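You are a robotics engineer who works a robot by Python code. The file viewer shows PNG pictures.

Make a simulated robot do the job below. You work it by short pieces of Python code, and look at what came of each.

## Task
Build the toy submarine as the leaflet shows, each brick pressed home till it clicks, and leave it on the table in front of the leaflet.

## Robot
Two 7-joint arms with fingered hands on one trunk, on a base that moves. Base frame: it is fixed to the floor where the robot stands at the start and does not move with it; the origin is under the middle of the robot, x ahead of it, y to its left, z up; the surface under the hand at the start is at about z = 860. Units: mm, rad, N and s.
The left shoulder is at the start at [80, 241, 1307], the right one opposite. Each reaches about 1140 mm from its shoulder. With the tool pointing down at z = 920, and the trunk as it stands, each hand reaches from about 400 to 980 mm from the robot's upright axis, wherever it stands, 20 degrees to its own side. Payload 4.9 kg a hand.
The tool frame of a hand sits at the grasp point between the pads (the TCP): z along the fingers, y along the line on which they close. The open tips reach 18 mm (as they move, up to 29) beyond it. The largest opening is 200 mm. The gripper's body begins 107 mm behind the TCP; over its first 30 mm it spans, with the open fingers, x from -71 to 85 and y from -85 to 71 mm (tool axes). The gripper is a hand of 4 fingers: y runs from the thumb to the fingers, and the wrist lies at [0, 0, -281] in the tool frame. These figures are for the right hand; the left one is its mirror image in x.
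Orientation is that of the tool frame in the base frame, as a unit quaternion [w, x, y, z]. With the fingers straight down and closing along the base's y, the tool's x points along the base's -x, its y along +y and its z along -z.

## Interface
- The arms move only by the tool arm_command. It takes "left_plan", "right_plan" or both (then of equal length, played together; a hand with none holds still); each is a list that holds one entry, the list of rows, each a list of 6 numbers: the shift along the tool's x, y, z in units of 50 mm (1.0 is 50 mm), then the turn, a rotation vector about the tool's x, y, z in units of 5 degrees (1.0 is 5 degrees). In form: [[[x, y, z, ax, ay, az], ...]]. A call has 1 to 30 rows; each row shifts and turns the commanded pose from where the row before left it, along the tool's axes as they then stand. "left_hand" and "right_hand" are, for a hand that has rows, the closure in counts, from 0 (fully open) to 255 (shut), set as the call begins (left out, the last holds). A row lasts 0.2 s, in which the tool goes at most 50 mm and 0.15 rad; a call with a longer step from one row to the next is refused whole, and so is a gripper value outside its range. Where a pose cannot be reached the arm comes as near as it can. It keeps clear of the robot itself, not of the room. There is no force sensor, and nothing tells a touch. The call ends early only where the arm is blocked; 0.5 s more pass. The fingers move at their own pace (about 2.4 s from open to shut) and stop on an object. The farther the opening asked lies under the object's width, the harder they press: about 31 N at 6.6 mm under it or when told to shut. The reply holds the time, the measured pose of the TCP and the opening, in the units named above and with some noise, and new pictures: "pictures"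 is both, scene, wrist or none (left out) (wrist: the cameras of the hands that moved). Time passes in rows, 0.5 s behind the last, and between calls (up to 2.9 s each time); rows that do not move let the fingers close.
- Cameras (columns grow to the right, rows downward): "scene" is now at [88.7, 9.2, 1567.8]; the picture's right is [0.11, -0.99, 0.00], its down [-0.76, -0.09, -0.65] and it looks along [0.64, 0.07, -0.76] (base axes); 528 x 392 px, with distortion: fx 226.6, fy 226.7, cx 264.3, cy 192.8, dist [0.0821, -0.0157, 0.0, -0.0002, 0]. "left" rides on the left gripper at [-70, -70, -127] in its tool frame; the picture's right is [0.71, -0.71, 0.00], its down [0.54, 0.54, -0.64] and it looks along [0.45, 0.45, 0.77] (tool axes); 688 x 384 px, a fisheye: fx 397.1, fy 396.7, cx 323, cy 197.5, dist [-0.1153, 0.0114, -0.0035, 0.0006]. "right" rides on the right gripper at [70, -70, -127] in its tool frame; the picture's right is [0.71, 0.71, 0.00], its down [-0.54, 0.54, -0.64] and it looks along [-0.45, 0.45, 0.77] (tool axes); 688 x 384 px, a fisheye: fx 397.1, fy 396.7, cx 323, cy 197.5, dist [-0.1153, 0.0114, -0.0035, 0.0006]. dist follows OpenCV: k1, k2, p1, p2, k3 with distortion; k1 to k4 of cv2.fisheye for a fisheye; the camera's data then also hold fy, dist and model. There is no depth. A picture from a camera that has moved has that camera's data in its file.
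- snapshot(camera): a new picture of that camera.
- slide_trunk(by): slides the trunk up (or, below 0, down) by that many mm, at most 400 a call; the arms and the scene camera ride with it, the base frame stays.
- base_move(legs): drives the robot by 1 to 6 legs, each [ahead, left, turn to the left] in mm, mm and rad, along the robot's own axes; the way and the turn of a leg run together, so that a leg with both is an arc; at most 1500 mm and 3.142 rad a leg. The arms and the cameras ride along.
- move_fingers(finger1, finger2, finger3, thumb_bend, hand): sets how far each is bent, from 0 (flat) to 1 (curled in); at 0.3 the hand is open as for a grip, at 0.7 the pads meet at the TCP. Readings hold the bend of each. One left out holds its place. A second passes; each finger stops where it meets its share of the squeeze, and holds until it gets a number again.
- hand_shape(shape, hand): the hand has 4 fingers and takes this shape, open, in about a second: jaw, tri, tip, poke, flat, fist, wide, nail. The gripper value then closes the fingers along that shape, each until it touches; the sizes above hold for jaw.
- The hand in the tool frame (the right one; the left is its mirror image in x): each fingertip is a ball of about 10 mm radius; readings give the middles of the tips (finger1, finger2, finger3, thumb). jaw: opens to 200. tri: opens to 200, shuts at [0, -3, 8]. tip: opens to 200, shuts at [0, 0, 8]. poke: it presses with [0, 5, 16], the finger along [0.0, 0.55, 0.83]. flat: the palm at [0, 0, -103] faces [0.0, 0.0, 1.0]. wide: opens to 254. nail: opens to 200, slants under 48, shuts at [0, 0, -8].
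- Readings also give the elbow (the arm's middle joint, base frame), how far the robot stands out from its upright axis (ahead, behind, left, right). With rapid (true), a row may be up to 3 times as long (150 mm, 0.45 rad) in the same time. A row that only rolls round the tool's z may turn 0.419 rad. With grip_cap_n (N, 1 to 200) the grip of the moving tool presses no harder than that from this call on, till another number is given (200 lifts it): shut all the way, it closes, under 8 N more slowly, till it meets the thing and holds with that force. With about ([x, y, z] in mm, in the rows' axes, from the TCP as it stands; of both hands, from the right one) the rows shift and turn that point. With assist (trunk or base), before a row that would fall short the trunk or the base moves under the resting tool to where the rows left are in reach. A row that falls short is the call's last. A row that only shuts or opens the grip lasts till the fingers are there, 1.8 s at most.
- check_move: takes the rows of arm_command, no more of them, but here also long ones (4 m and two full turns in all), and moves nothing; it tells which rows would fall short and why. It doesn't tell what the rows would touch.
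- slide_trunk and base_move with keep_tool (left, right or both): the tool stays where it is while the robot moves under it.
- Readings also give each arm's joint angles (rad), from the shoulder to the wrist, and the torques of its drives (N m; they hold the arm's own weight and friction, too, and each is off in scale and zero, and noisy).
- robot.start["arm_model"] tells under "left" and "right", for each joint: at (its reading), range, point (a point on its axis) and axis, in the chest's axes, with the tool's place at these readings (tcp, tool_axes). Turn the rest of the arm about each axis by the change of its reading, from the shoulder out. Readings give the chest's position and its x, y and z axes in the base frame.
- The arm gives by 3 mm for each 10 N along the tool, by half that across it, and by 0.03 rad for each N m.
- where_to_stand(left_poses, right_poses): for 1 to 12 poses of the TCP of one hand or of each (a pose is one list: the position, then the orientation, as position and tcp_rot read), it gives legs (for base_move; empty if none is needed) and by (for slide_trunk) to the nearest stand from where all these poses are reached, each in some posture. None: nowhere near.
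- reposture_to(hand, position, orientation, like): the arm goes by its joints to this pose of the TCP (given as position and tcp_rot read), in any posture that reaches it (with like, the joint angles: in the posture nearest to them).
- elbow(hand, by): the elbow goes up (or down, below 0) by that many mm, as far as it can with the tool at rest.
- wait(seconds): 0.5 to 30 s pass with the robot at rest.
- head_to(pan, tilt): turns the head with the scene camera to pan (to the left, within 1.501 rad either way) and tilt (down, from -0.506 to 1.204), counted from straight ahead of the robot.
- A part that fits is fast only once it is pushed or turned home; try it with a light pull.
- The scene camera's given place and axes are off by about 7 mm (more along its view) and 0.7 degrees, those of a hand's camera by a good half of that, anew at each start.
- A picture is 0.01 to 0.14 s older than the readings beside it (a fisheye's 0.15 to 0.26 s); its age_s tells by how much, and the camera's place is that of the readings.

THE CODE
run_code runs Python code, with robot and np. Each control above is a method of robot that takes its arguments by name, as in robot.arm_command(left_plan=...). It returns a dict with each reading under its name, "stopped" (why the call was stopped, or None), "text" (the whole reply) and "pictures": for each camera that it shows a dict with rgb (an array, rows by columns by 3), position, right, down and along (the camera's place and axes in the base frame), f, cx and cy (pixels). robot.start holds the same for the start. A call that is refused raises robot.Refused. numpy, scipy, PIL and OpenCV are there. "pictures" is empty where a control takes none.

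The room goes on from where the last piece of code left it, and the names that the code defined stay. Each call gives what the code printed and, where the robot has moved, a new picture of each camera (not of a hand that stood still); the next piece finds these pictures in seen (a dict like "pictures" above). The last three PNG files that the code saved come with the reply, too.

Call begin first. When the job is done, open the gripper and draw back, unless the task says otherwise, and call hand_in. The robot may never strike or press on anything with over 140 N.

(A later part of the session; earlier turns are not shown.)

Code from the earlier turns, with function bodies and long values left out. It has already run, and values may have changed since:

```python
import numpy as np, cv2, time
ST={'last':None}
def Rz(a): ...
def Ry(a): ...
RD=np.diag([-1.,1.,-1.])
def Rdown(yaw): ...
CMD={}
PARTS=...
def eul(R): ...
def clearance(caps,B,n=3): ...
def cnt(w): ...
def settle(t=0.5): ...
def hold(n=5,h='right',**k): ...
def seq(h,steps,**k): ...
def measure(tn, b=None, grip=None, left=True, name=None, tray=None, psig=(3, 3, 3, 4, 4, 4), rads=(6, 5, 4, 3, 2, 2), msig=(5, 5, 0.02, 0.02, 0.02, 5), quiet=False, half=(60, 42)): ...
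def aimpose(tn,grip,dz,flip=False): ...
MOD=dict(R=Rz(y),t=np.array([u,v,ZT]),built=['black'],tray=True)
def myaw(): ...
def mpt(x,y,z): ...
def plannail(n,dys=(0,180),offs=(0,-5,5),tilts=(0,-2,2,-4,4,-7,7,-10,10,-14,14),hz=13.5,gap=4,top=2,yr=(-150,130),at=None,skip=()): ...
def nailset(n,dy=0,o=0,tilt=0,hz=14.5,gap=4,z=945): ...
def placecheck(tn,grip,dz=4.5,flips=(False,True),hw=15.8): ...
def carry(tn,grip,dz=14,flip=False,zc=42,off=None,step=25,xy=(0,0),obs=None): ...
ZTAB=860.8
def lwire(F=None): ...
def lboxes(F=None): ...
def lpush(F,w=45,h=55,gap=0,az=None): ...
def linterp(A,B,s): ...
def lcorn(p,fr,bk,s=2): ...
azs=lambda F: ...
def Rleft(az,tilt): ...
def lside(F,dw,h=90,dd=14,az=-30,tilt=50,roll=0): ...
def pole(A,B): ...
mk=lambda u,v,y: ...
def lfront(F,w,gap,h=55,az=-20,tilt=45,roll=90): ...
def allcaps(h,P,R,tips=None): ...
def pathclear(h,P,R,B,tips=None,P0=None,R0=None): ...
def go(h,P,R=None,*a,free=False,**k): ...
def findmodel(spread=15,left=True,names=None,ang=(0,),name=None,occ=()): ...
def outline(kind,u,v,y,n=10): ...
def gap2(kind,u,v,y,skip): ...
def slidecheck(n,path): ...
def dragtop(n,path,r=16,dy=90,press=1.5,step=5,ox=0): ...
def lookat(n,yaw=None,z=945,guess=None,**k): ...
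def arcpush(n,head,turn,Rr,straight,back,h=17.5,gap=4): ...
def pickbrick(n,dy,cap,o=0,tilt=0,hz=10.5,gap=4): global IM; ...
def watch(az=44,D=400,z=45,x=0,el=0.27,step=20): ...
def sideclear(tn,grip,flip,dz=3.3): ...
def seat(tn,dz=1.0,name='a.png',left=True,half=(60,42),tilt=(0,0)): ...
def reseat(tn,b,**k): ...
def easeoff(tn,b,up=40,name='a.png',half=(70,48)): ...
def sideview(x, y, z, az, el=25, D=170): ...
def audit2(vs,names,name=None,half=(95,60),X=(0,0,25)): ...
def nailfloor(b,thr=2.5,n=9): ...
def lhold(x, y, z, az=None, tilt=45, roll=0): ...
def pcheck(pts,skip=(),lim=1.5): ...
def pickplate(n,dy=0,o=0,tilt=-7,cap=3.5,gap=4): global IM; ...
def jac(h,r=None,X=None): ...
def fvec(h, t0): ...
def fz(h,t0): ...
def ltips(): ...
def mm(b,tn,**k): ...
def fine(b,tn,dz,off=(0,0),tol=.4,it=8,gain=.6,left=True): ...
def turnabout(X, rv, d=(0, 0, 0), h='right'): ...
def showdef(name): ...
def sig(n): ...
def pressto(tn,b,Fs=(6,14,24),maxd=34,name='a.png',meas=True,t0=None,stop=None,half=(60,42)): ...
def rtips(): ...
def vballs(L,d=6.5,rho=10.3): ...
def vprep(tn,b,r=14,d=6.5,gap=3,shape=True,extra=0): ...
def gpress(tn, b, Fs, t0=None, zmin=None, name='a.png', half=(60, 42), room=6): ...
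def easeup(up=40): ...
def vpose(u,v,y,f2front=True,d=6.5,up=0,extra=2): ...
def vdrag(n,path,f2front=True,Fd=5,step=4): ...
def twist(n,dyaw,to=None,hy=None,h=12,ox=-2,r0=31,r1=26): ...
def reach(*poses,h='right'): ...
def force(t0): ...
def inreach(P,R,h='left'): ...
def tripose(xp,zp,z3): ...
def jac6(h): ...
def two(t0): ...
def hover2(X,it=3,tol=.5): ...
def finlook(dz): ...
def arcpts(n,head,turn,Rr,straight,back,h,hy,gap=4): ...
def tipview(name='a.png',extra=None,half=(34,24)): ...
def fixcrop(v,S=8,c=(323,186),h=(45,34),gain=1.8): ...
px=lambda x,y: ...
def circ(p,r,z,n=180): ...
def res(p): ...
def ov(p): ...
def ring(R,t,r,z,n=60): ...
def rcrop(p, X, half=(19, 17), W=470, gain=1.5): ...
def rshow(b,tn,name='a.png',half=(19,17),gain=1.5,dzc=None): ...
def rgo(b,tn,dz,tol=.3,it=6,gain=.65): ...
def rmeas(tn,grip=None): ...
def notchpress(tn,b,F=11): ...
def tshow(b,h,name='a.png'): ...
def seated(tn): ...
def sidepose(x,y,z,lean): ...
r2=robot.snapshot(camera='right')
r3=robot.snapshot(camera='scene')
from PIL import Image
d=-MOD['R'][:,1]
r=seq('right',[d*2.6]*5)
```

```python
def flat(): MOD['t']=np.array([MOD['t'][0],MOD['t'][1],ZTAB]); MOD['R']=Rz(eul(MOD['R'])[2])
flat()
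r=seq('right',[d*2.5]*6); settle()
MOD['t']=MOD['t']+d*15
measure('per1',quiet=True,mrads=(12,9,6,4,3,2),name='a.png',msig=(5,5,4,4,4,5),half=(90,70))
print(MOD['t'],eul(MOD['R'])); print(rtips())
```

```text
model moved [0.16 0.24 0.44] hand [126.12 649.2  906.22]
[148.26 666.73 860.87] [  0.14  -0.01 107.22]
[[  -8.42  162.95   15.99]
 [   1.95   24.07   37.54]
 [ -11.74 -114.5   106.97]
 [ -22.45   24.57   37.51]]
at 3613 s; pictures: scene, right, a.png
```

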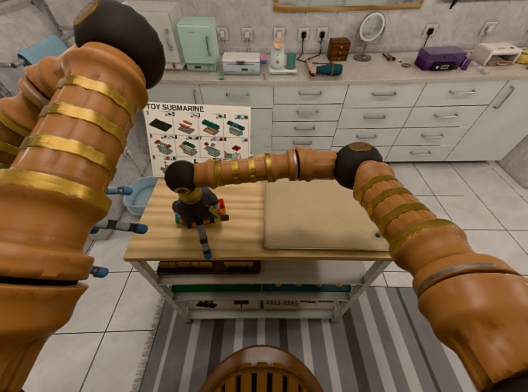

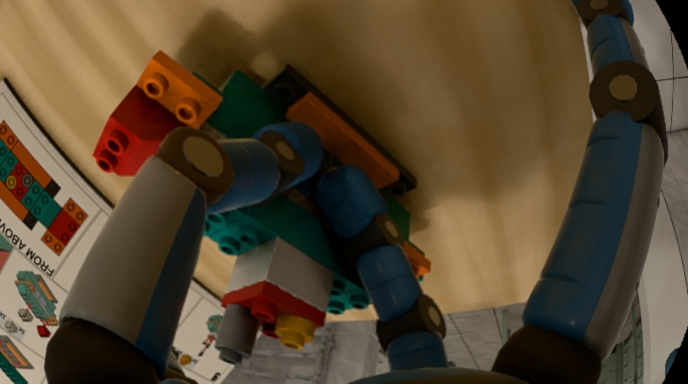

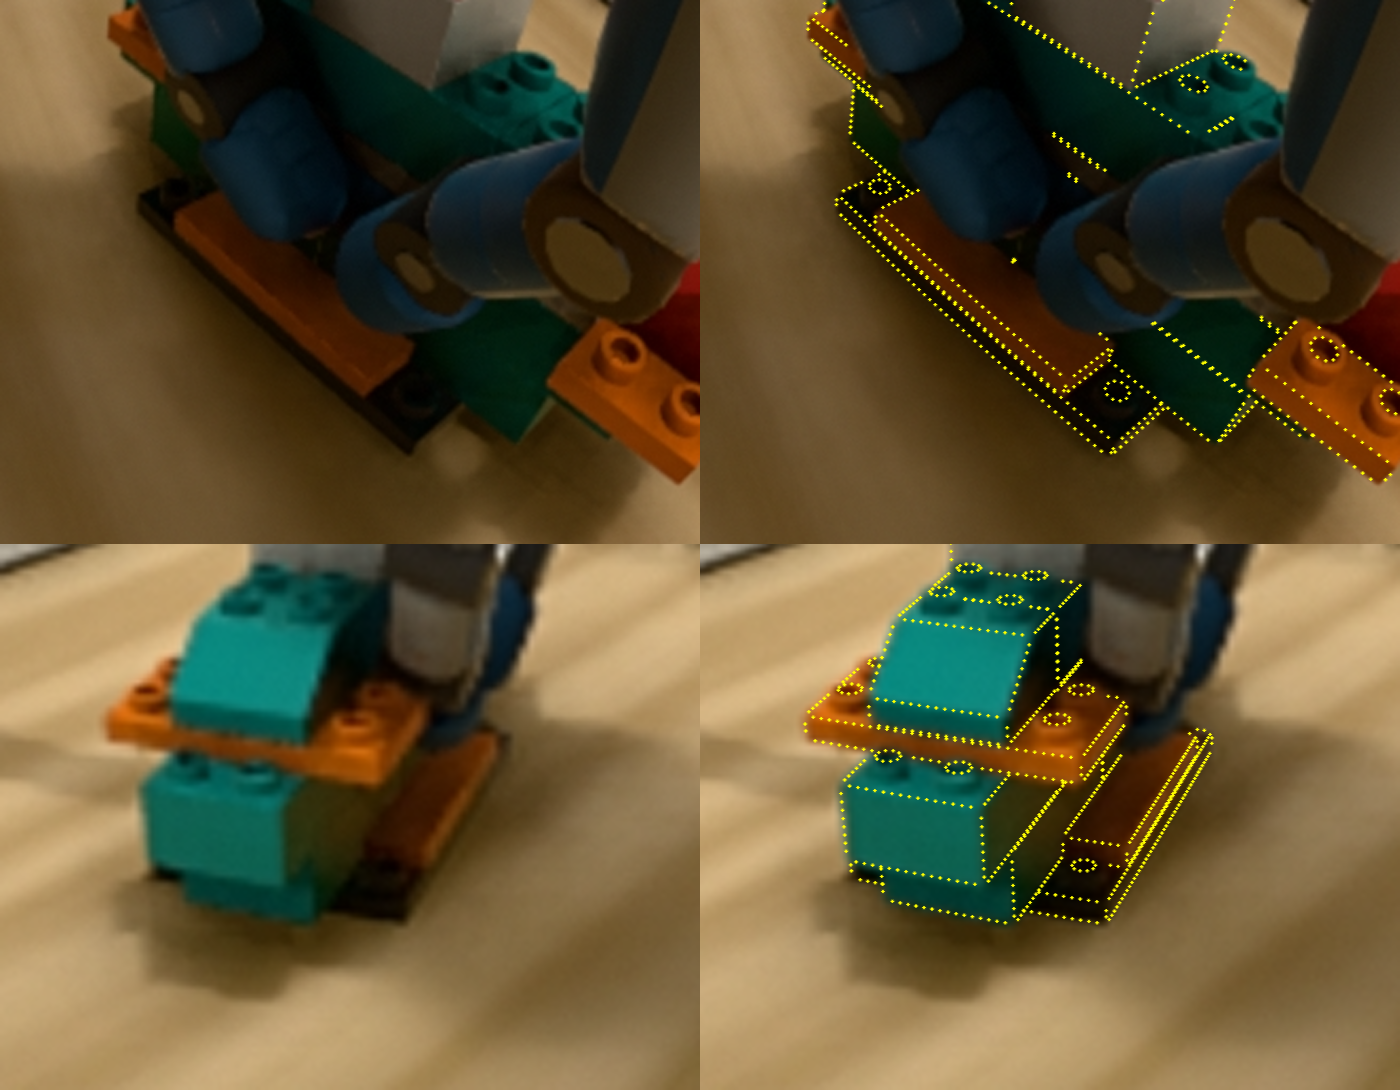

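```python
flat()
for n in ['lboxes','pathclear','placecheck','allcaps','clearance','go']:
    try: showdef(n)
    except Exception as e: print(n,e)
print(lboxes())
```

```text
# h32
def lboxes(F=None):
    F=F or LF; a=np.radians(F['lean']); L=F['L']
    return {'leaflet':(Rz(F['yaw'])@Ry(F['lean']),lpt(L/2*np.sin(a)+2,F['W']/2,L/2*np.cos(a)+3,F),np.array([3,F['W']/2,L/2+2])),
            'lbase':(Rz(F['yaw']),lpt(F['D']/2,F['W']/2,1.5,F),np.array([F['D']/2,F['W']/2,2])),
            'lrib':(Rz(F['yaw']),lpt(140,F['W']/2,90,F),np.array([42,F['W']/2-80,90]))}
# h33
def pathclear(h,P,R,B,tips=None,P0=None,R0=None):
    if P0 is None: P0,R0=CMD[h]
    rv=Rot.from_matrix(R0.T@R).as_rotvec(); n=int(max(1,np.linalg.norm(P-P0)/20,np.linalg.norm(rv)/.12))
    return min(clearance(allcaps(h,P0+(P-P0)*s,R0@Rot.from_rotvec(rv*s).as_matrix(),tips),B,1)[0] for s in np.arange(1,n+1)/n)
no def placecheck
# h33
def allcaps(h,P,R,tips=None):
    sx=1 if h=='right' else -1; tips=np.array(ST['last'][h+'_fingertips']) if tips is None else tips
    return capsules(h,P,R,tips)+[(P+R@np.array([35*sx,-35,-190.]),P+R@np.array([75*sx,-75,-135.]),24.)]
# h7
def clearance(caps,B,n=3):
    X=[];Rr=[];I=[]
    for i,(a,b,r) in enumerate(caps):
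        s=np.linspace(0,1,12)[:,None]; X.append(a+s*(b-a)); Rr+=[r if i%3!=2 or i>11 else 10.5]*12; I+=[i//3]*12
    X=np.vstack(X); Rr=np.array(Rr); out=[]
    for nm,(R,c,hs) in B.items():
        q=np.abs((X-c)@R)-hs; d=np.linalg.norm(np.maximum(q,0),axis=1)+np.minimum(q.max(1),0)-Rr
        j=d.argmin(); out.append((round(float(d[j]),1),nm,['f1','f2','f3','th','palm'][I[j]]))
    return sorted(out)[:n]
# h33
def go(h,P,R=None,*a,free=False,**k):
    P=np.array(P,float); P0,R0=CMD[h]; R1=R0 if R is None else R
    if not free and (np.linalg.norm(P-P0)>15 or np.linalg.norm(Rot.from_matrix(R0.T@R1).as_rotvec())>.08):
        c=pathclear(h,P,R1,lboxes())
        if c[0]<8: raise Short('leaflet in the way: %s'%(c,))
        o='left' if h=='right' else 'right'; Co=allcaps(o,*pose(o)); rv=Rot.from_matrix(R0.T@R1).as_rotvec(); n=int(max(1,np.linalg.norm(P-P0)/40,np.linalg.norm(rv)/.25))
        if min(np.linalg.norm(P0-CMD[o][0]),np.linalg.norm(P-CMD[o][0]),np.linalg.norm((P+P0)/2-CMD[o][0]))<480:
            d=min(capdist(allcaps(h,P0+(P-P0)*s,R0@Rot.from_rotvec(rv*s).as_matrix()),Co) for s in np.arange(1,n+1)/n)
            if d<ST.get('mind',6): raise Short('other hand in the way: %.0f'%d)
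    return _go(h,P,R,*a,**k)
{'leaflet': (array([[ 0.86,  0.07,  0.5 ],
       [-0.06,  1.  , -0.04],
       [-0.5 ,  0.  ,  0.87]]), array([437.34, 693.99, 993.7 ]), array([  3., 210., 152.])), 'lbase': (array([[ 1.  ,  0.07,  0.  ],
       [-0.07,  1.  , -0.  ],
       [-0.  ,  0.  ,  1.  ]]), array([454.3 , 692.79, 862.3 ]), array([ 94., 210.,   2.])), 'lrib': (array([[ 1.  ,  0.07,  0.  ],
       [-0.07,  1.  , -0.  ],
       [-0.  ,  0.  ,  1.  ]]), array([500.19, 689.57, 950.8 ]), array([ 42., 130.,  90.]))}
at 3613 s; pictures: none, as the robot has not moved
```

```python
P,R=CMD['right']
for s in (20,40,50,60):
    print(s,clearance(allcaps('right',P+d*s,R),lboxes(),2))
nt=np.array([[146,0,-25.],[0,14,0],[-146,0,-25],[0,-14,0]])
for s in (0,40,50,60):
    Pp=mpt(-8,-8,115.2+13)+d*s
    print(s,clearance(allcaps('right',Pp,Rdown(myaw()-135),nt),lboxes(),2))
```

```text
20 [(109.3, 'leaflet', 'f3'), (120.5, 'lbase', 'f3')]
40 [(93.0, 'leaflet', 'f3'), (110.1, 'lbase', 'f3')]
50 [(84.9, 'leaflet', 'f3'), (105.6, 'lbase', 'f3')]
60 [(76.7, 'leaflet', 'f3'), (101.8, 'lbase', 'f3')]
0 [(120.0, 'leaflet', 'f3'), (152.9, 'lbase', 'f3')]
40 [(87.5, 'leaflet', 'f3'), (115.4, 'lrib', 'f3')]
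50 [(79.3, 'leaflet', 'f3'), (106.0, 'lrib', 'f3')]
60 [(71.2, 'leaflet', 'f3'), (96.6, 'lrib', 'f3')]
at 3613 s; pictures: none, as the robot has not moved
```

```python
for i in range(2):
    r=seq('right',[d*2.5]*10); settle()
    MOD['t']=MOD['t']+d*25
    measure('per1',quiet=True,mrads=(12,9,6,4,3,2),name='a.png',msig=(5,5,4,4,4,5),half=(90,70))
    print(MOD['t'],eul(MOD['R'])); print(rtips()[[1,3]])
    if np.abs(eul(MOD['R'])[:2]).max()>2: break
    flat()
```

```text
model moved [-0.44  0.    0.11] hand [149.6  656.77 905.8 ]
[171.86 673.59 860.55] [  0.03  -0.03 107.33]
[[  2.73  23.88  37.5 ]
 [-21.67  24.45  37.46]]
model moved [ 0.77 -0.95 -0.25] hand [174.02 663.05 906.17]
[196.67 679.49 860.88] [ -0.08   0.11 107.08]
[[  2.99  24.06  37.57]
 [-21.4   24.55  37.52]]
at 3618 s; pictures: scene, right, a.png
```

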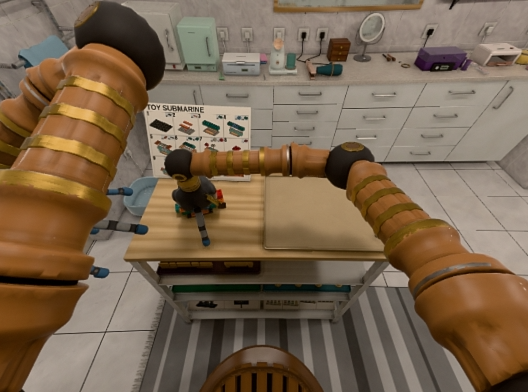

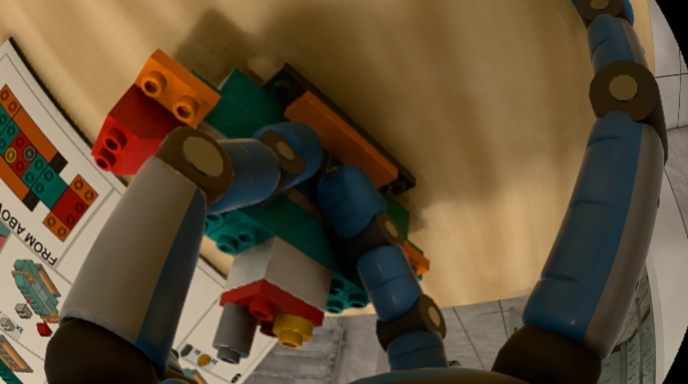

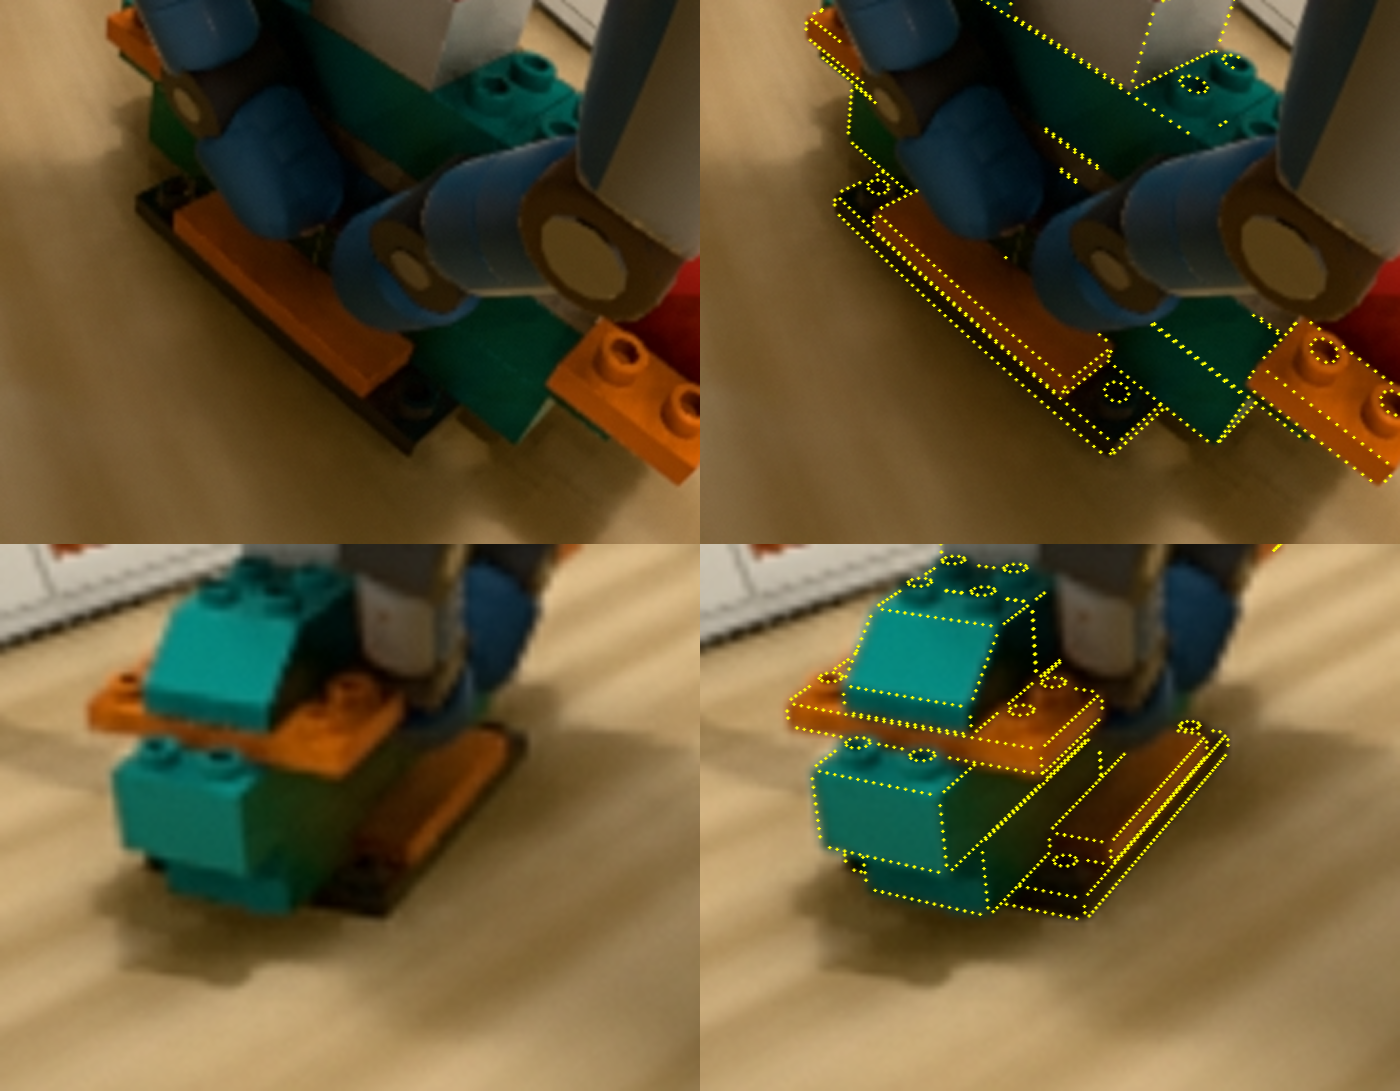

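```python
r=seq('right',[-d*3]*3+[[0,0,0]]+[np.array([0,0,6.])]*4+[np.array([0,0,12.])]*9); settle()
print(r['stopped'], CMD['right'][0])
vs=findmodel(spread=10,name='a.png')
for n in ['plannail','nailset','tshow','aimpose','inreach']:
    try: showdef(n)
    except Exception as e: print(n,e)
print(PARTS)
```

```text
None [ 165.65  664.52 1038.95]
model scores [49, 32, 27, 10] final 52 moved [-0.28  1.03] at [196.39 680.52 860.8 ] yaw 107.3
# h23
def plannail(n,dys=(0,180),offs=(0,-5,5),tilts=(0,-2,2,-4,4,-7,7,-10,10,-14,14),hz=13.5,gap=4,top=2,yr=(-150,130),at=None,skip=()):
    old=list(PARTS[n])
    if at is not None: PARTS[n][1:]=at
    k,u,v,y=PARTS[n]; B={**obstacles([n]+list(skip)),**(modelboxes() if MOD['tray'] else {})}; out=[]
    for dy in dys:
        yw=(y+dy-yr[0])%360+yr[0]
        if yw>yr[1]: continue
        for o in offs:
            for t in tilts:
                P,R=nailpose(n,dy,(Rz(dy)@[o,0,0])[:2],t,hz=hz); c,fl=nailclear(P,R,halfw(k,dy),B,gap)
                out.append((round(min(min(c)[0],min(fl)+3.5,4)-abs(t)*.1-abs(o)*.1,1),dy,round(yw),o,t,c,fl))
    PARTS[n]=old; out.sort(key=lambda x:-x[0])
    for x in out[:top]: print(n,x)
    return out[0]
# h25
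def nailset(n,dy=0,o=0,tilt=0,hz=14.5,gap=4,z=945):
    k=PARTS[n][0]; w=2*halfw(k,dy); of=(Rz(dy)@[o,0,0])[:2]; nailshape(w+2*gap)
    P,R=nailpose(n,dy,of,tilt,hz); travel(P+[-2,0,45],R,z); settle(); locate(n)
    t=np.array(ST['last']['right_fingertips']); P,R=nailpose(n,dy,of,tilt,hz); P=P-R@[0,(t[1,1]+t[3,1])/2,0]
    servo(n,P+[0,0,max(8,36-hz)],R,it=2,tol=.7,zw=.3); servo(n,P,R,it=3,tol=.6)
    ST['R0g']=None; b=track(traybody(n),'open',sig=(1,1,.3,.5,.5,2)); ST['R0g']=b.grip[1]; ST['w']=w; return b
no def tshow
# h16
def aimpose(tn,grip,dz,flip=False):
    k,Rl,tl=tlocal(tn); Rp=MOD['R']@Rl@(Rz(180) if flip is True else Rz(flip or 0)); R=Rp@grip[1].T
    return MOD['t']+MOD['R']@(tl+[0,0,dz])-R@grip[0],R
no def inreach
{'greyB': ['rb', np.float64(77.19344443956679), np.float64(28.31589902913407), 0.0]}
at 3623 s; pictures: scene, right, a.png
```

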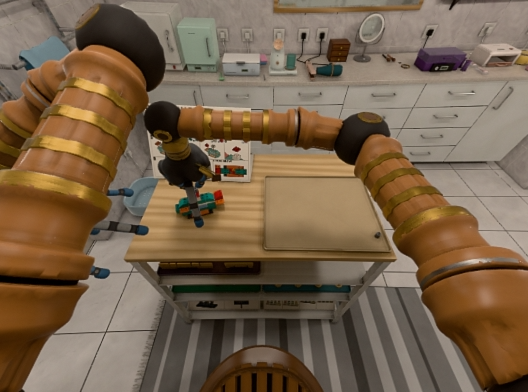

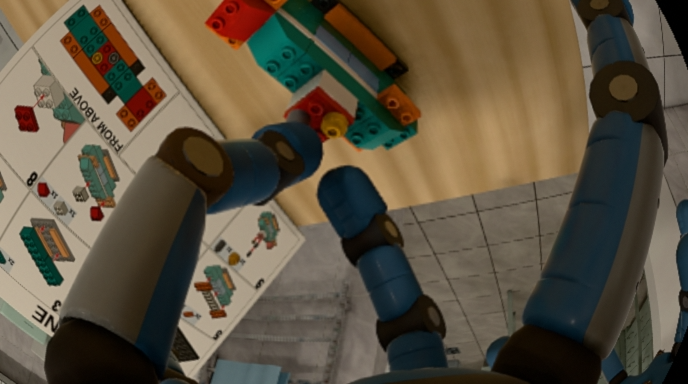

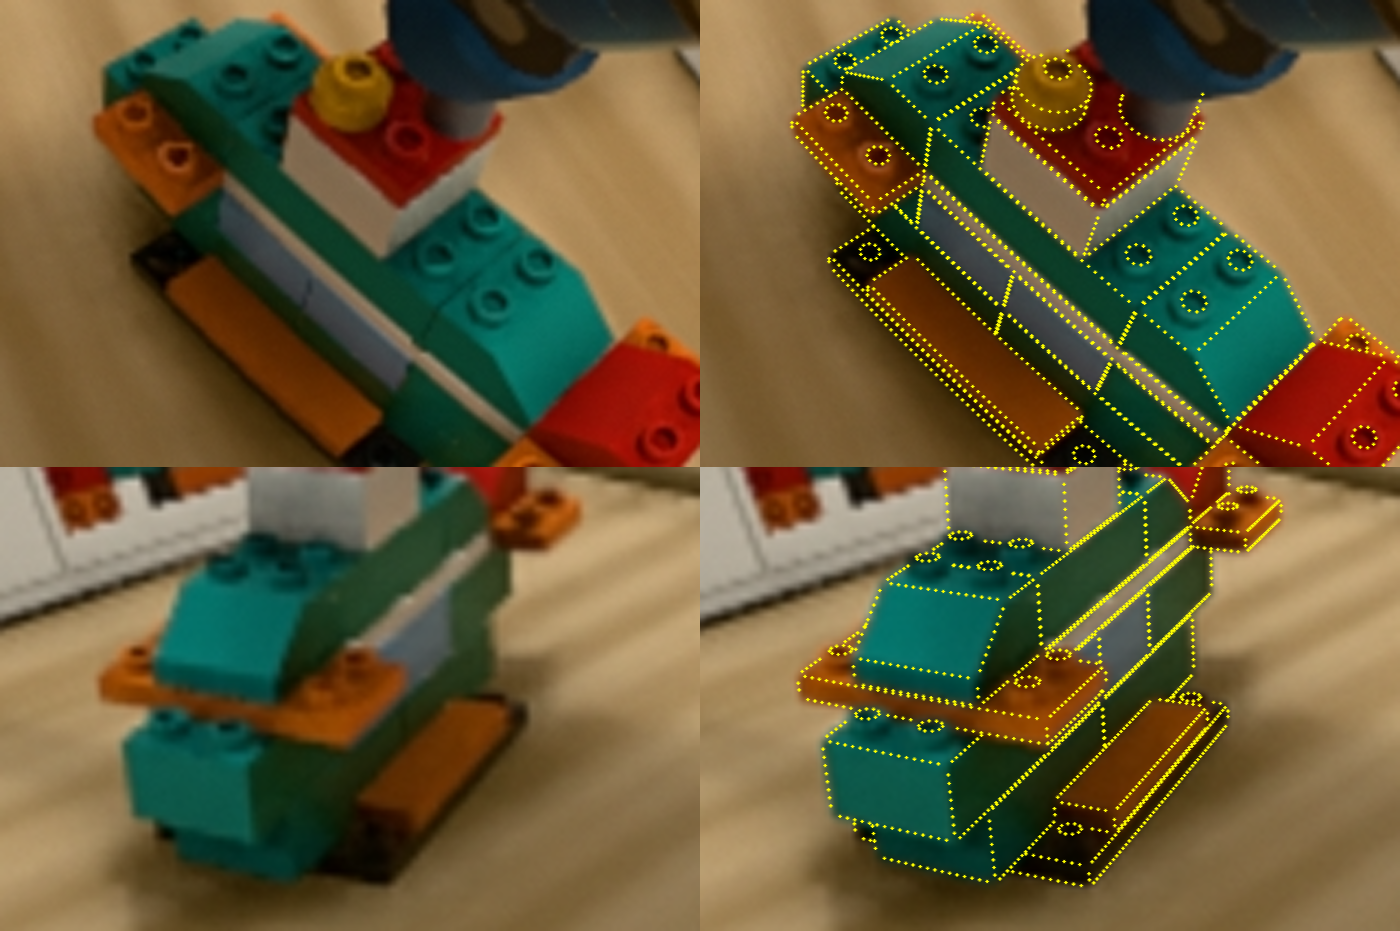

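```python
for n in ['travel','nailshape','nailpose','locate','servo','track','Rdown']:
    try: showdef(n)
    except Exception as e: print(n,e)
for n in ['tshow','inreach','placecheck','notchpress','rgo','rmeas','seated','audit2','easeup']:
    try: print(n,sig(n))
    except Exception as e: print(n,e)
PARTS['greyB'][3]=90.
plannail('greyB',dys=(0,),offs=(0,),tilts=(0,-4,-7,4,7),hz=13,top=5)
```

```text
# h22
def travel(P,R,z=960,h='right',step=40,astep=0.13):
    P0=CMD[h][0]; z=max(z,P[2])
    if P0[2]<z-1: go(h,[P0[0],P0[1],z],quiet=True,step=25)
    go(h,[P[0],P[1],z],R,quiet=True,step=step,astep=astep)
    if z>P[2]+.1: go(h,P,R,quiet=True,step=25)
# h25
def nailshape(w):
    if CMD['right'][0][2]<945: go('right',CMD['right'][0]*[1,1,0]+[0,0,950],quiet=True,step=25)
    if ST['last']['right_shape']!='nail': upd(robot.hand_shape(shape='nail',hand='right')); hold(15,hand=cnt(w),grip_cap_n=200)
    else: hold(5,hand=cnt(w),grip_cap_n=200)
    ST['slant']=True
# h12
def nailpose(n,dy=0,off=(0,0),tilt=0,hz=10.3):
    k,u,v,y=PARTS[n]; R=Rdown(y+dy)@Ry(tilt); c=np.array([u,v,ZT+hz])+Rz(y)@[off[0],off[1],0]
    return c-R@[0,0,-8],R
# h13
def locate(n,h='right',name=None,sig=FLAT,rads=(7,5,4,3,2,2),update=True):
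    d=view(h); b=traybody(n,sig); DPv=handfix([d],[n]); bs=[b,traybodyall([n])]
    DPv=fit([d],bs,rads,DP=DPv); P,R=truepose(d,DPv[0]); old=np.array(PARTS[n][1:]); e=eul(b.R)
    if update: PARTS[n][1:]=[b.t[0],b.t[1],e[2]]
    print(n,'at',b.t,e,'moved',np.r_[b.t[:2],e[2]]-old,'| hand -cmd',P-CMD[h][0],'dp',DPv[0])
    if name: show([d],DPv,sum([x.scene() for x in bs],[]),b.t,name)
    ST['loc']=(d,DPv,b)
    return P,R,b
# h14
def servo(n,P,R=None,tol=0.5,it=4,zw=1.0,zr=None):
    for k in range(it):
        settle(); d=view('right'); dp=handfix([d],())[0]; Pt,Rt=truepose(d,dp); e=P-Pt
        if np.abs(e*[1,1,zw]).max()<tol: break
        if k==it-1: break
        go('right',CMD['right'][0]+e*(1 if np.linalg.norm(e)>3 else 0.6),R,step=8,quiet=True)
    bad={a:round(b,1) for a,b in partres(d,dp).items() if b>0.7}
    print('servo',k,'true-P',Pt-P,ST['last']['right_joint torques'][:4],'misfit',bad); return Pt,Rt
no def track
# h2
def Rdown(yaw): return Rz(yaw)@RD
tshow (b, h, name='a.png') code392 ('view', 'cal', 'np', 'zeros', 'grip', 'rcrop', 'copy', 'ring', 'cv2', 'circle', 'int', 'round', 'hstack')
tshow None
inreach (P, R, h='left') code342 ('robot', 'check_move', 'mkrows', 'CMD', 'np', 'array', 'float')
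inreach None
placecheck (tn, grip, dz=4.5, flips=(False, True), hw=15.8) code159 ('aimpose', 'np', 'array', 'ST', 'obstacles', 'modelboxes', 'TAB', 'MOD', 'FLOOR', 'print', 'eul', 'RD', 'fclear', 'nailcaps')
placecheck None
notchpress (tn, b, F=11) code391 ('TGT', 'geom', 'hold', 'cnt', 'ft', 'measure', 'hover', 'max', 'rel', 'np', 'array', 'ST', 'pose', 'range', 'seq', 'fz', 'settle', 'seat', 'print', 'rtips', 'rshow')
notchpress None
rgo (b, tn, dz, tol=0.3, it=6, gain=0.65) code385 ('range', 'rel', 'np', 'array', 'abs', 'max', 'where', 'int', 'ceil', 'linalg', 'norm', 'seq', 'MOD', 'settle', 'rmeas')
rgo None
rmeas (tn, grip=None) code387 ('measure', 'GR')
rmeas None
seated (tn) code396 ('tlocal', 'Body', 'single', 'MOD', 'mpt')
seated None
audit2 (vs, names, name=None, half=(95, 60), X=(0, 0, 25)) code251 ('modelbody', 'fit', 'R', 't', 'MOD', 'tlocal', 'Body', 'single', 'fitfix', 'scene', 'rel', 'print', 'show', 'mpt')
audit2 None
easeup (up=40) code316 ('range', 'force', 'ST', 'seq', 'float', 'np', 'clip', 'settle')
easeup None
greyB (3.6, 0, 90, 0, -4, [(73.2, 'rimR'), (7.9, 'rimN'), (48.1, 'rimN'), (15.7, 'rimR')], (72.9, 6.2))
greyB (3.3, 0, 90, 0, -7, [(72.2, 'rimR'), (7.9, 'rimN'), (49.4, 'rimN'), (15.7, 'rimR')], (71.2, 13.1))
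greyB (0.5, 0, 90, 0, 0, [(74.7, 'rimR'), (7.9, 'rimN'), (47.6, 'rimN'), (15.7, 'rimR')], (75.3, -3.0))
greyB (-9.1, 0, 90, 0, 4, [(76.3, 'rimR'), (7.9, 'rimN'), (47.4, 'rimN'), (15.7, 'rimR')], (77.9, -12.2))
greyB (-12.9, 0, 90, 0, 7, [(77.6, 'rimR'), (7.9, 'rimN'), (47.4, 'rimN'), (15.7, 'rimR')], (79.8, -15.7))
at 3623 s; pictures: none, as the robot has not moved
```

```python
go('right',[150,450,1050],Rdown(16),step=30,quiet=True)
go('right',[110,120,1000],Rdown(90)@Ry(-7),step=35,astep=.12,quiet=True)
b=nailset('greyB',0,0,-7,hz=13,gap=4)
tshow(b,19.2); print(b.grip[0], ST['last']['right_opening'] if 'right_opening' in ST['last'] else '', np.array(ST['last']['right_fingertips']))
```

```text
fit {('r0', 'greyB'): (53, 0.41)}
greyB at [ 77.1   28.46 865.5 ] [ 0. -0. 90.] moved [-0.1   0.15  0.  ] | hand -cmd [ 1.45 -3.78  4.14] dp [ 0.   -0.    0.04 -0.   -0.   -0.  ]
servo 1 true-P [ 1.12 -0.49 -1.53] [0.78, 17.96, 16.57, 2.82] misfit {}
servo 2 true-P [-0.65 -0.24 -0.91] [0.99, 17.44, 16.17, 3.4] misfit {}
open t 3642.6 sc 10 z 0.1 in tool [ 0.88 -0.97  4.36] rot 0 tips [20.2 -7.8] [-21.2  -8.8] ball h 12.8 J [17.44, 16.17]
[ 0.88 -0.97  4.36]  [[ 145.7    0.4  -13.2]
 [   0.4   20.2   -7.8]
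 [-146.1    0.8  -14. ]
 [  -0.7  -21.2   -8.8]]
at 3643 s; pictures: scene, right
```

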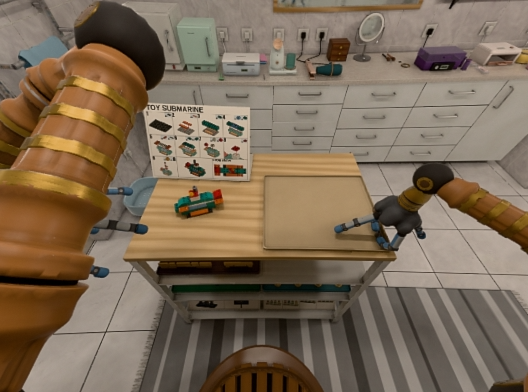

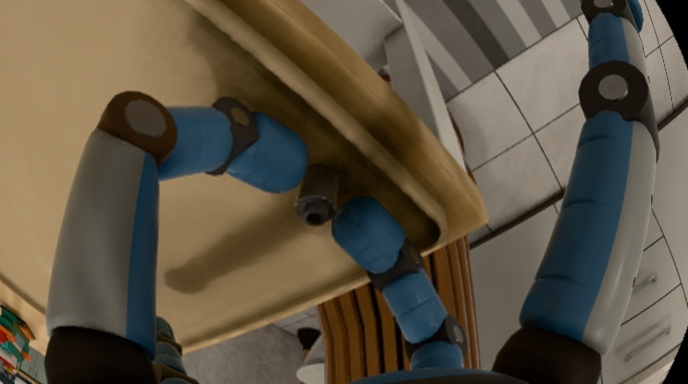

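```python
tshow(b,19.2,name='b.png')
im=Image.open('b.png'); print(im.size); im.save('c.png')
Rg=b.grip[1]; pg=b.grip[0]
t=np.array(ST['last']['right_fingertips'])
for h in (0,12.8,19.2): print(h,pg+Rg@[0,0,h])
print((t[1]+t[3])/2)
```

```text
(940, 794)
0 [ 0.88 -0.97  4.36]
12.8 [-0.67 -1.07 -8.35]
19.2 [ -1.44  -1.12 -14.7 ]
[-0.15 -0.5  -8.3 ]
at 3643 s; pictures: c.png
```

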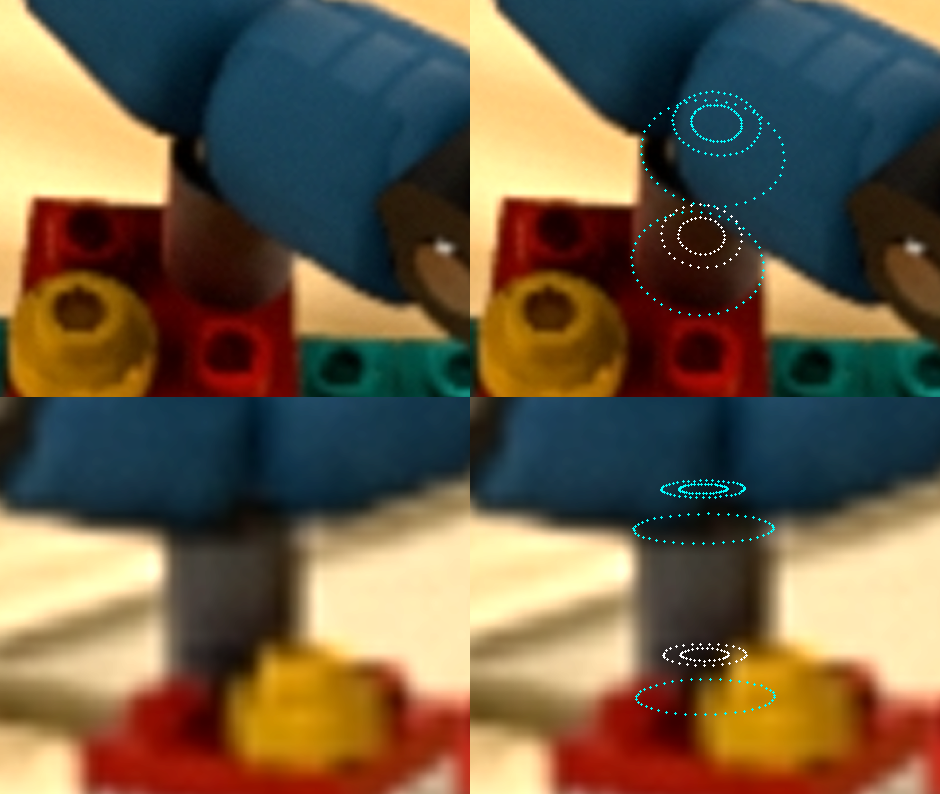

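```python
im0=tshow(b,19.2); print(type(im0), getattr(im0,'shape',None))
Image.fromarray(im0).save('a.png')
```

```text
<class 'numpy.ndarray'> (567, 1040, 3)
at 3643 s; pictures: a.png
```

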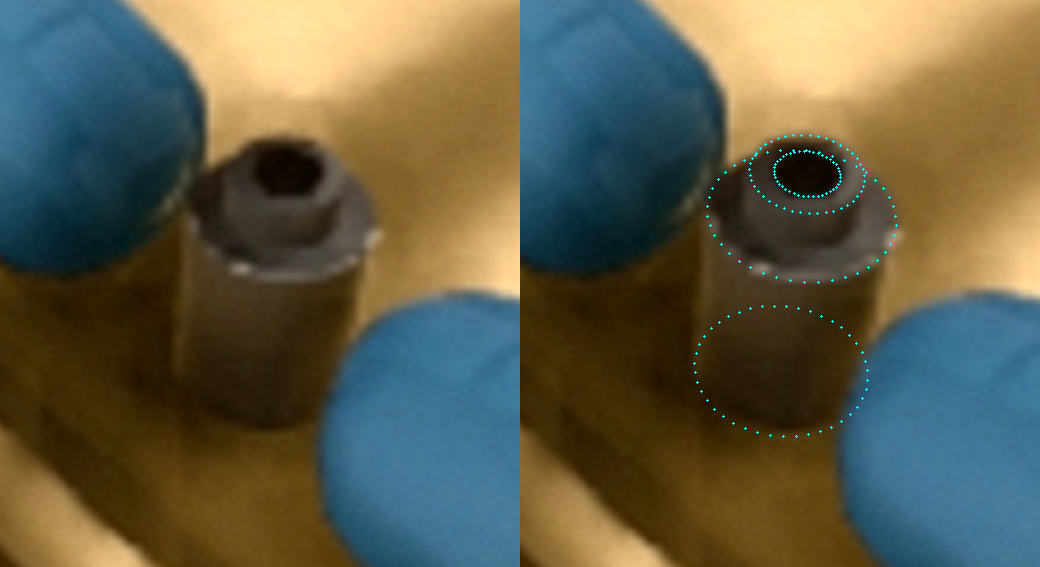

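```python
g_open=b.grip
hold(8,hand=cnt(5.4),grip_cap_n=3.5)
print(np.array(ST['last']['right_fingertips']))
i1=tshow(b,19.2)
seq('right',[[0,0,2.]]*3); settle()
i2=tshow(b,19.2); print(np.array(ST['last']['right_fingertips']))
Image.fromarray(np.vstack([i1,i2])).save('a.png')
```

```text
[[ 130.2    1.4   -1.1]
 [   0.9   16.1   -7.8]
 [-128.7   -0.4   -1.4]
 [   0.1  -14.8   -8.5]]
[[ 130.2    1.4   -1.1]
 [   0.9   16.1   -7.8]
 [-128.7   -0.4   -1.4]
 [   0.1  -14.8   -8.5]]
at 3647 s; pictures: scene, right, a.png
```

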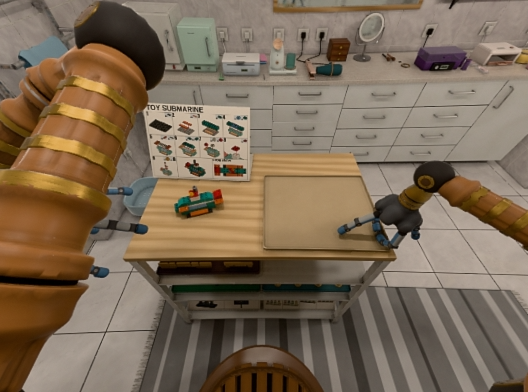

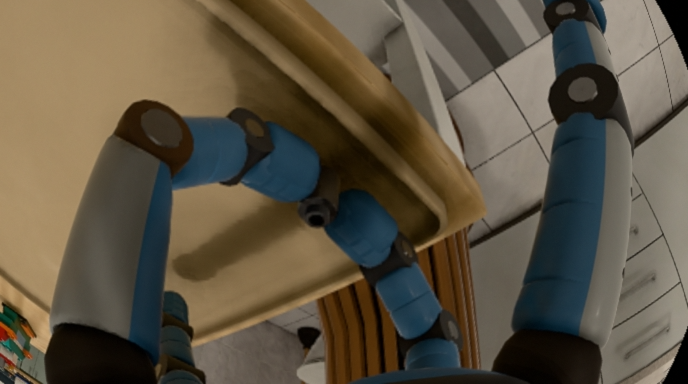

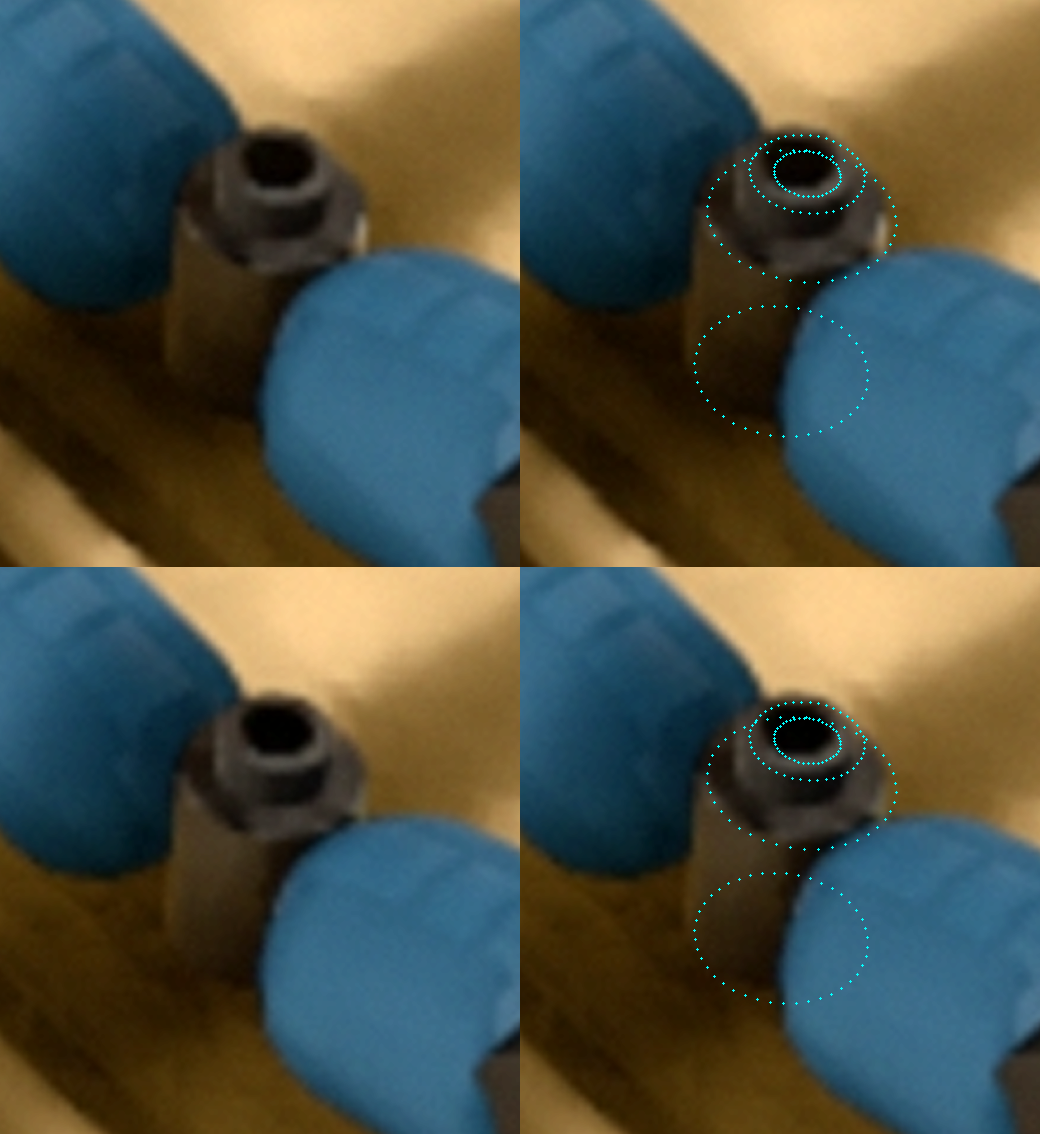

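```python
grip=(g_open[0]+[0.2,1.3,0],g_open[1].copy()); del PARTS['greyB']
seq('right',[[0,0,6.]]*2+[[0,0,10.]]*4)
P,R=aimpose('per2',grip,22,-135); print(P,eul(R@RD.T))
placecheck('per2',grip,dz=0,flips=(-135,),hw=7.7)
go('right',[170,210,935],Rdown(30)@Ry(-7),step=15,astep=.07,quiet=True)
go('right',[180,250,935],R,step=15,astep=.07,quiet=True); settle()
b.grip=grip; Image.fromarray(tshow(b,19.2)).save('a.png')
print(inreach(P,R,'right'))
```

```text
[ 206.75  674.75 1002.46] [ -0.45  -6.93 -27.48]
per2 -135 [ -0.45  -6.93 -27.48] [[(63.5, 'MorF'), (-1.3, 'Mper1'), (83.7, 'leaflet'), (-0.8, 'Mper1')], [(76.0, 'MorF'), (2.5, 'Mper1'), (81.8, 'leaflet'), (3.1, 'Mper1')]]
True
at 3656 s; pictures: scene, right, a.png
```

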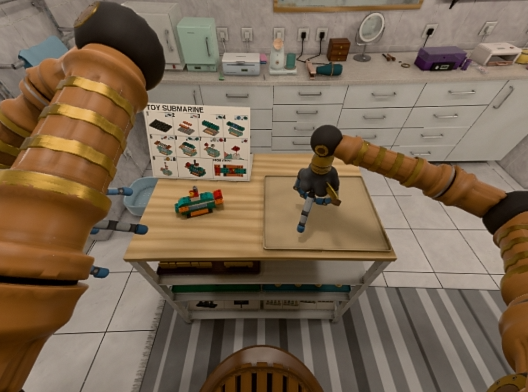

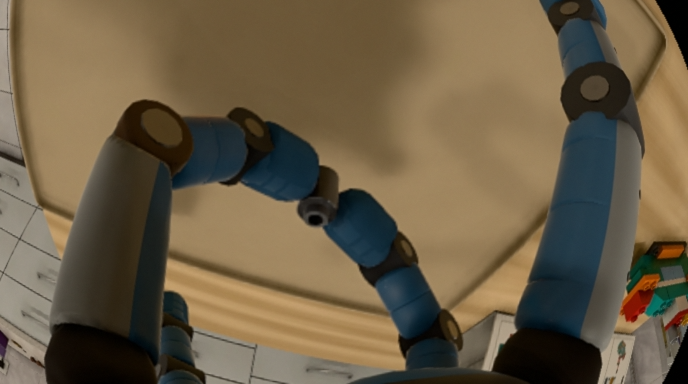

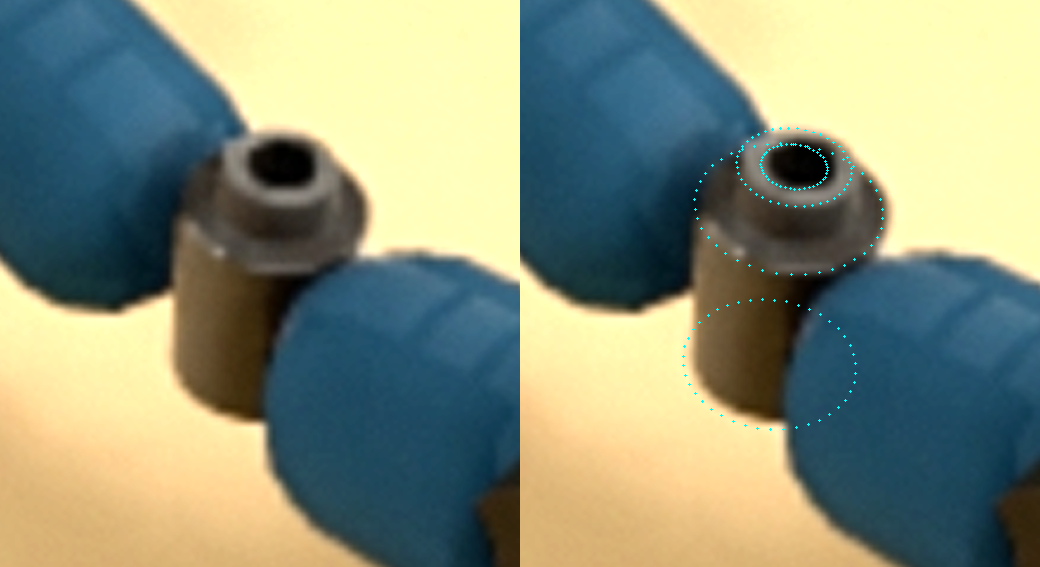

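```python
watch(56,395,x=-8,z=115)
ST['off']=np.array([1,0.,1])
b=carry('per2',grip,dz=22,flip=-135,zc=146,step=15)
b=measure('per2',grip=b.grip,psig=(1,1,1,2,2,.1),rads=(4,3,2,2))
rshow(b,'per2',half=(28,32),gain=1.6,dzc=0)
```

```text
left err [1.28 1.14 2.  ] [(111.5, 'table', 'f1')]
per2 off [-2.7   3.03 22.34] ang [-0.47  0.12  0.  ] | in tool [0.52 0.06 4.11] | model moved [ 0.83 -0.69  0.01] | J [26.45, 15.91] cmd z-true 1.0
fit {('r0', 'per2'): (20, 0.33), ('r0', 'model'): (1196, 0.34), ('l1', 'per2'): (21, 0.2), ('l1', 'model'): (852, 0.38)}
per2 off [-2.75  3.07 22.41] ang [-0.85  0.18  0.  ] | in tool [0.5  0.01 4.04] | model moved [ 0.12 -0.14  0.01] | J [26.45, 15.91] cmd z-true 1.0
at 3667 s; pictures: scene, right, left, a.png
```

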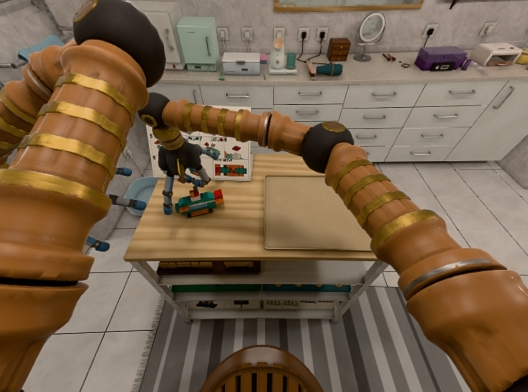

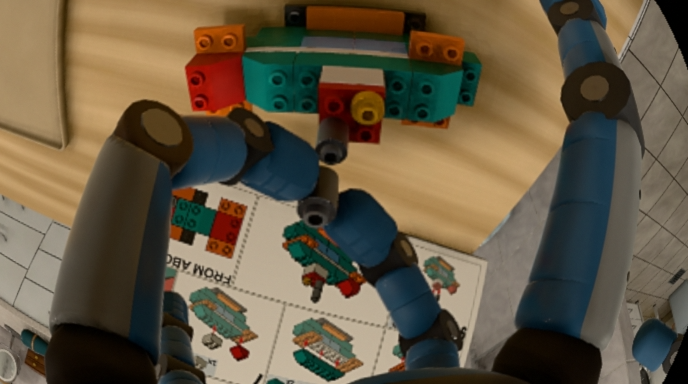

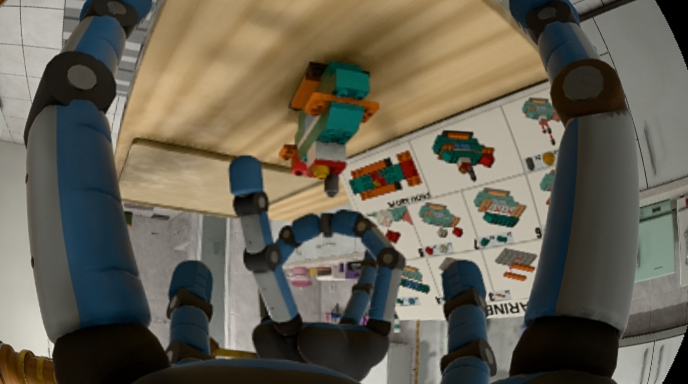

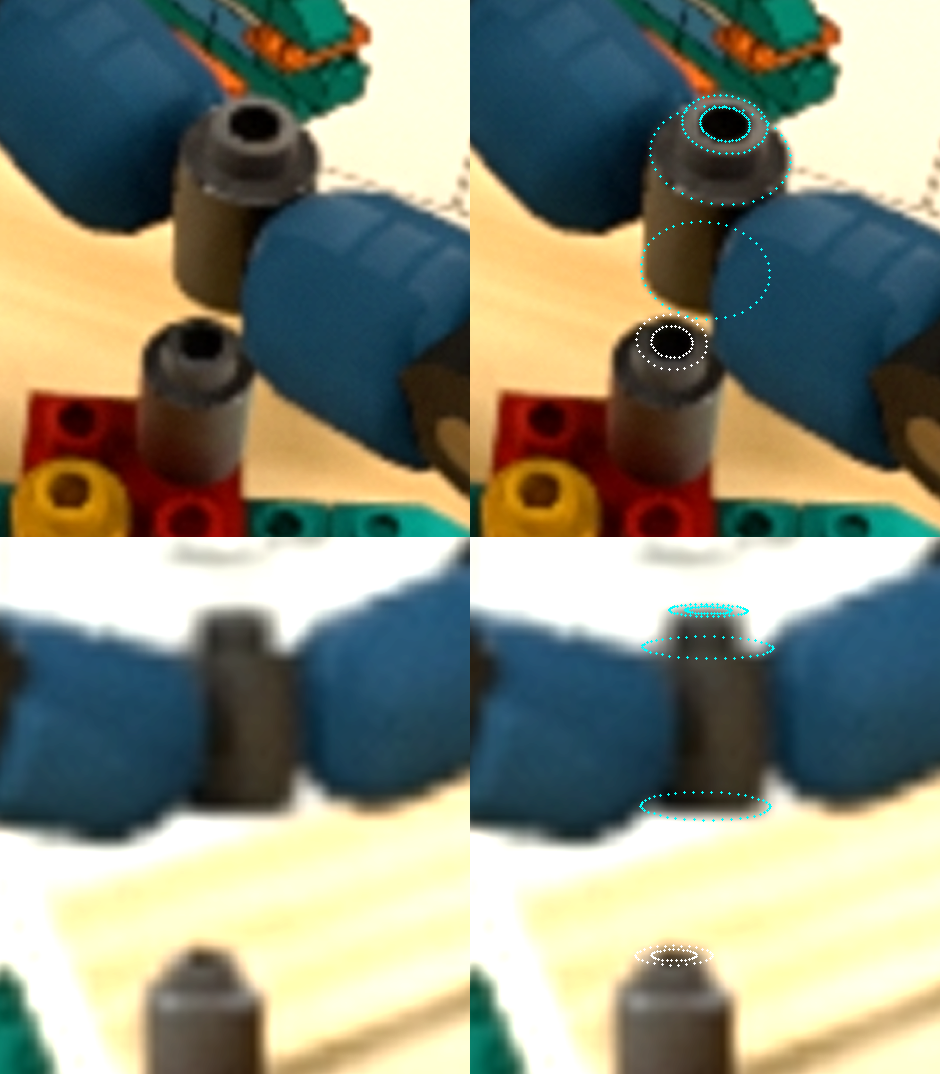

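```python
GR=(b.grip[0]+[0,0,-.3],b.grip[1].copy())
b=rmeas('per2')
b=rgo(b,'per2',13,tol=.6,it=2)
b=rgo(b,'per2',6.2)
rshow(b,'per2',half=(24,26),gain=1.6,dzc=4)
```

```text
per2 off [-2.7   3.27 22.73] ang [-0.84  0.18  0.  ] | in tool [ 0.62 -0.08  3.73] | model moved [ 0.16 -0.   -0.  ] | J [26.45, 15.91] cmd z-true 0.9
per2 off [ 0.05 -0.45 13.2 ] ang [-0.84  0.23  0.  ] | in tool [ 0.66 -0.1   3.73] | model moved [ 0.17 -0.03  0.01] | J [26.86, 15.94] cmd z-true 0.7
per2 off [-0.2   0.36  5.86] ang [-0.82  0.19  0.  ] | in tool [ 0.55 -0.02  3.72] | model moved [-0.29  0.69 -0.05] | J [26.93, 16.14] cmd z-true 1.1
per2 off [-0.14 -0.44  6.66] ang [-0.79  0.16  0.  ] | in tool [0.68 0.01 3.72] | model moved [-0.3  -0.77 -0.06] | J [26.74, 15.72] cmd z-true 0.5
per2 off [ 0.17 -0.05  5.94] ang [-0.76  0.15  0.  ] | in tool [0.65 0.04 3.73] | model moved [-0.05  0.44  0.09] | J [26.83, 15.97] cmd z-true 0.9
at 3672 s; pictures: scene, right, a.png
```

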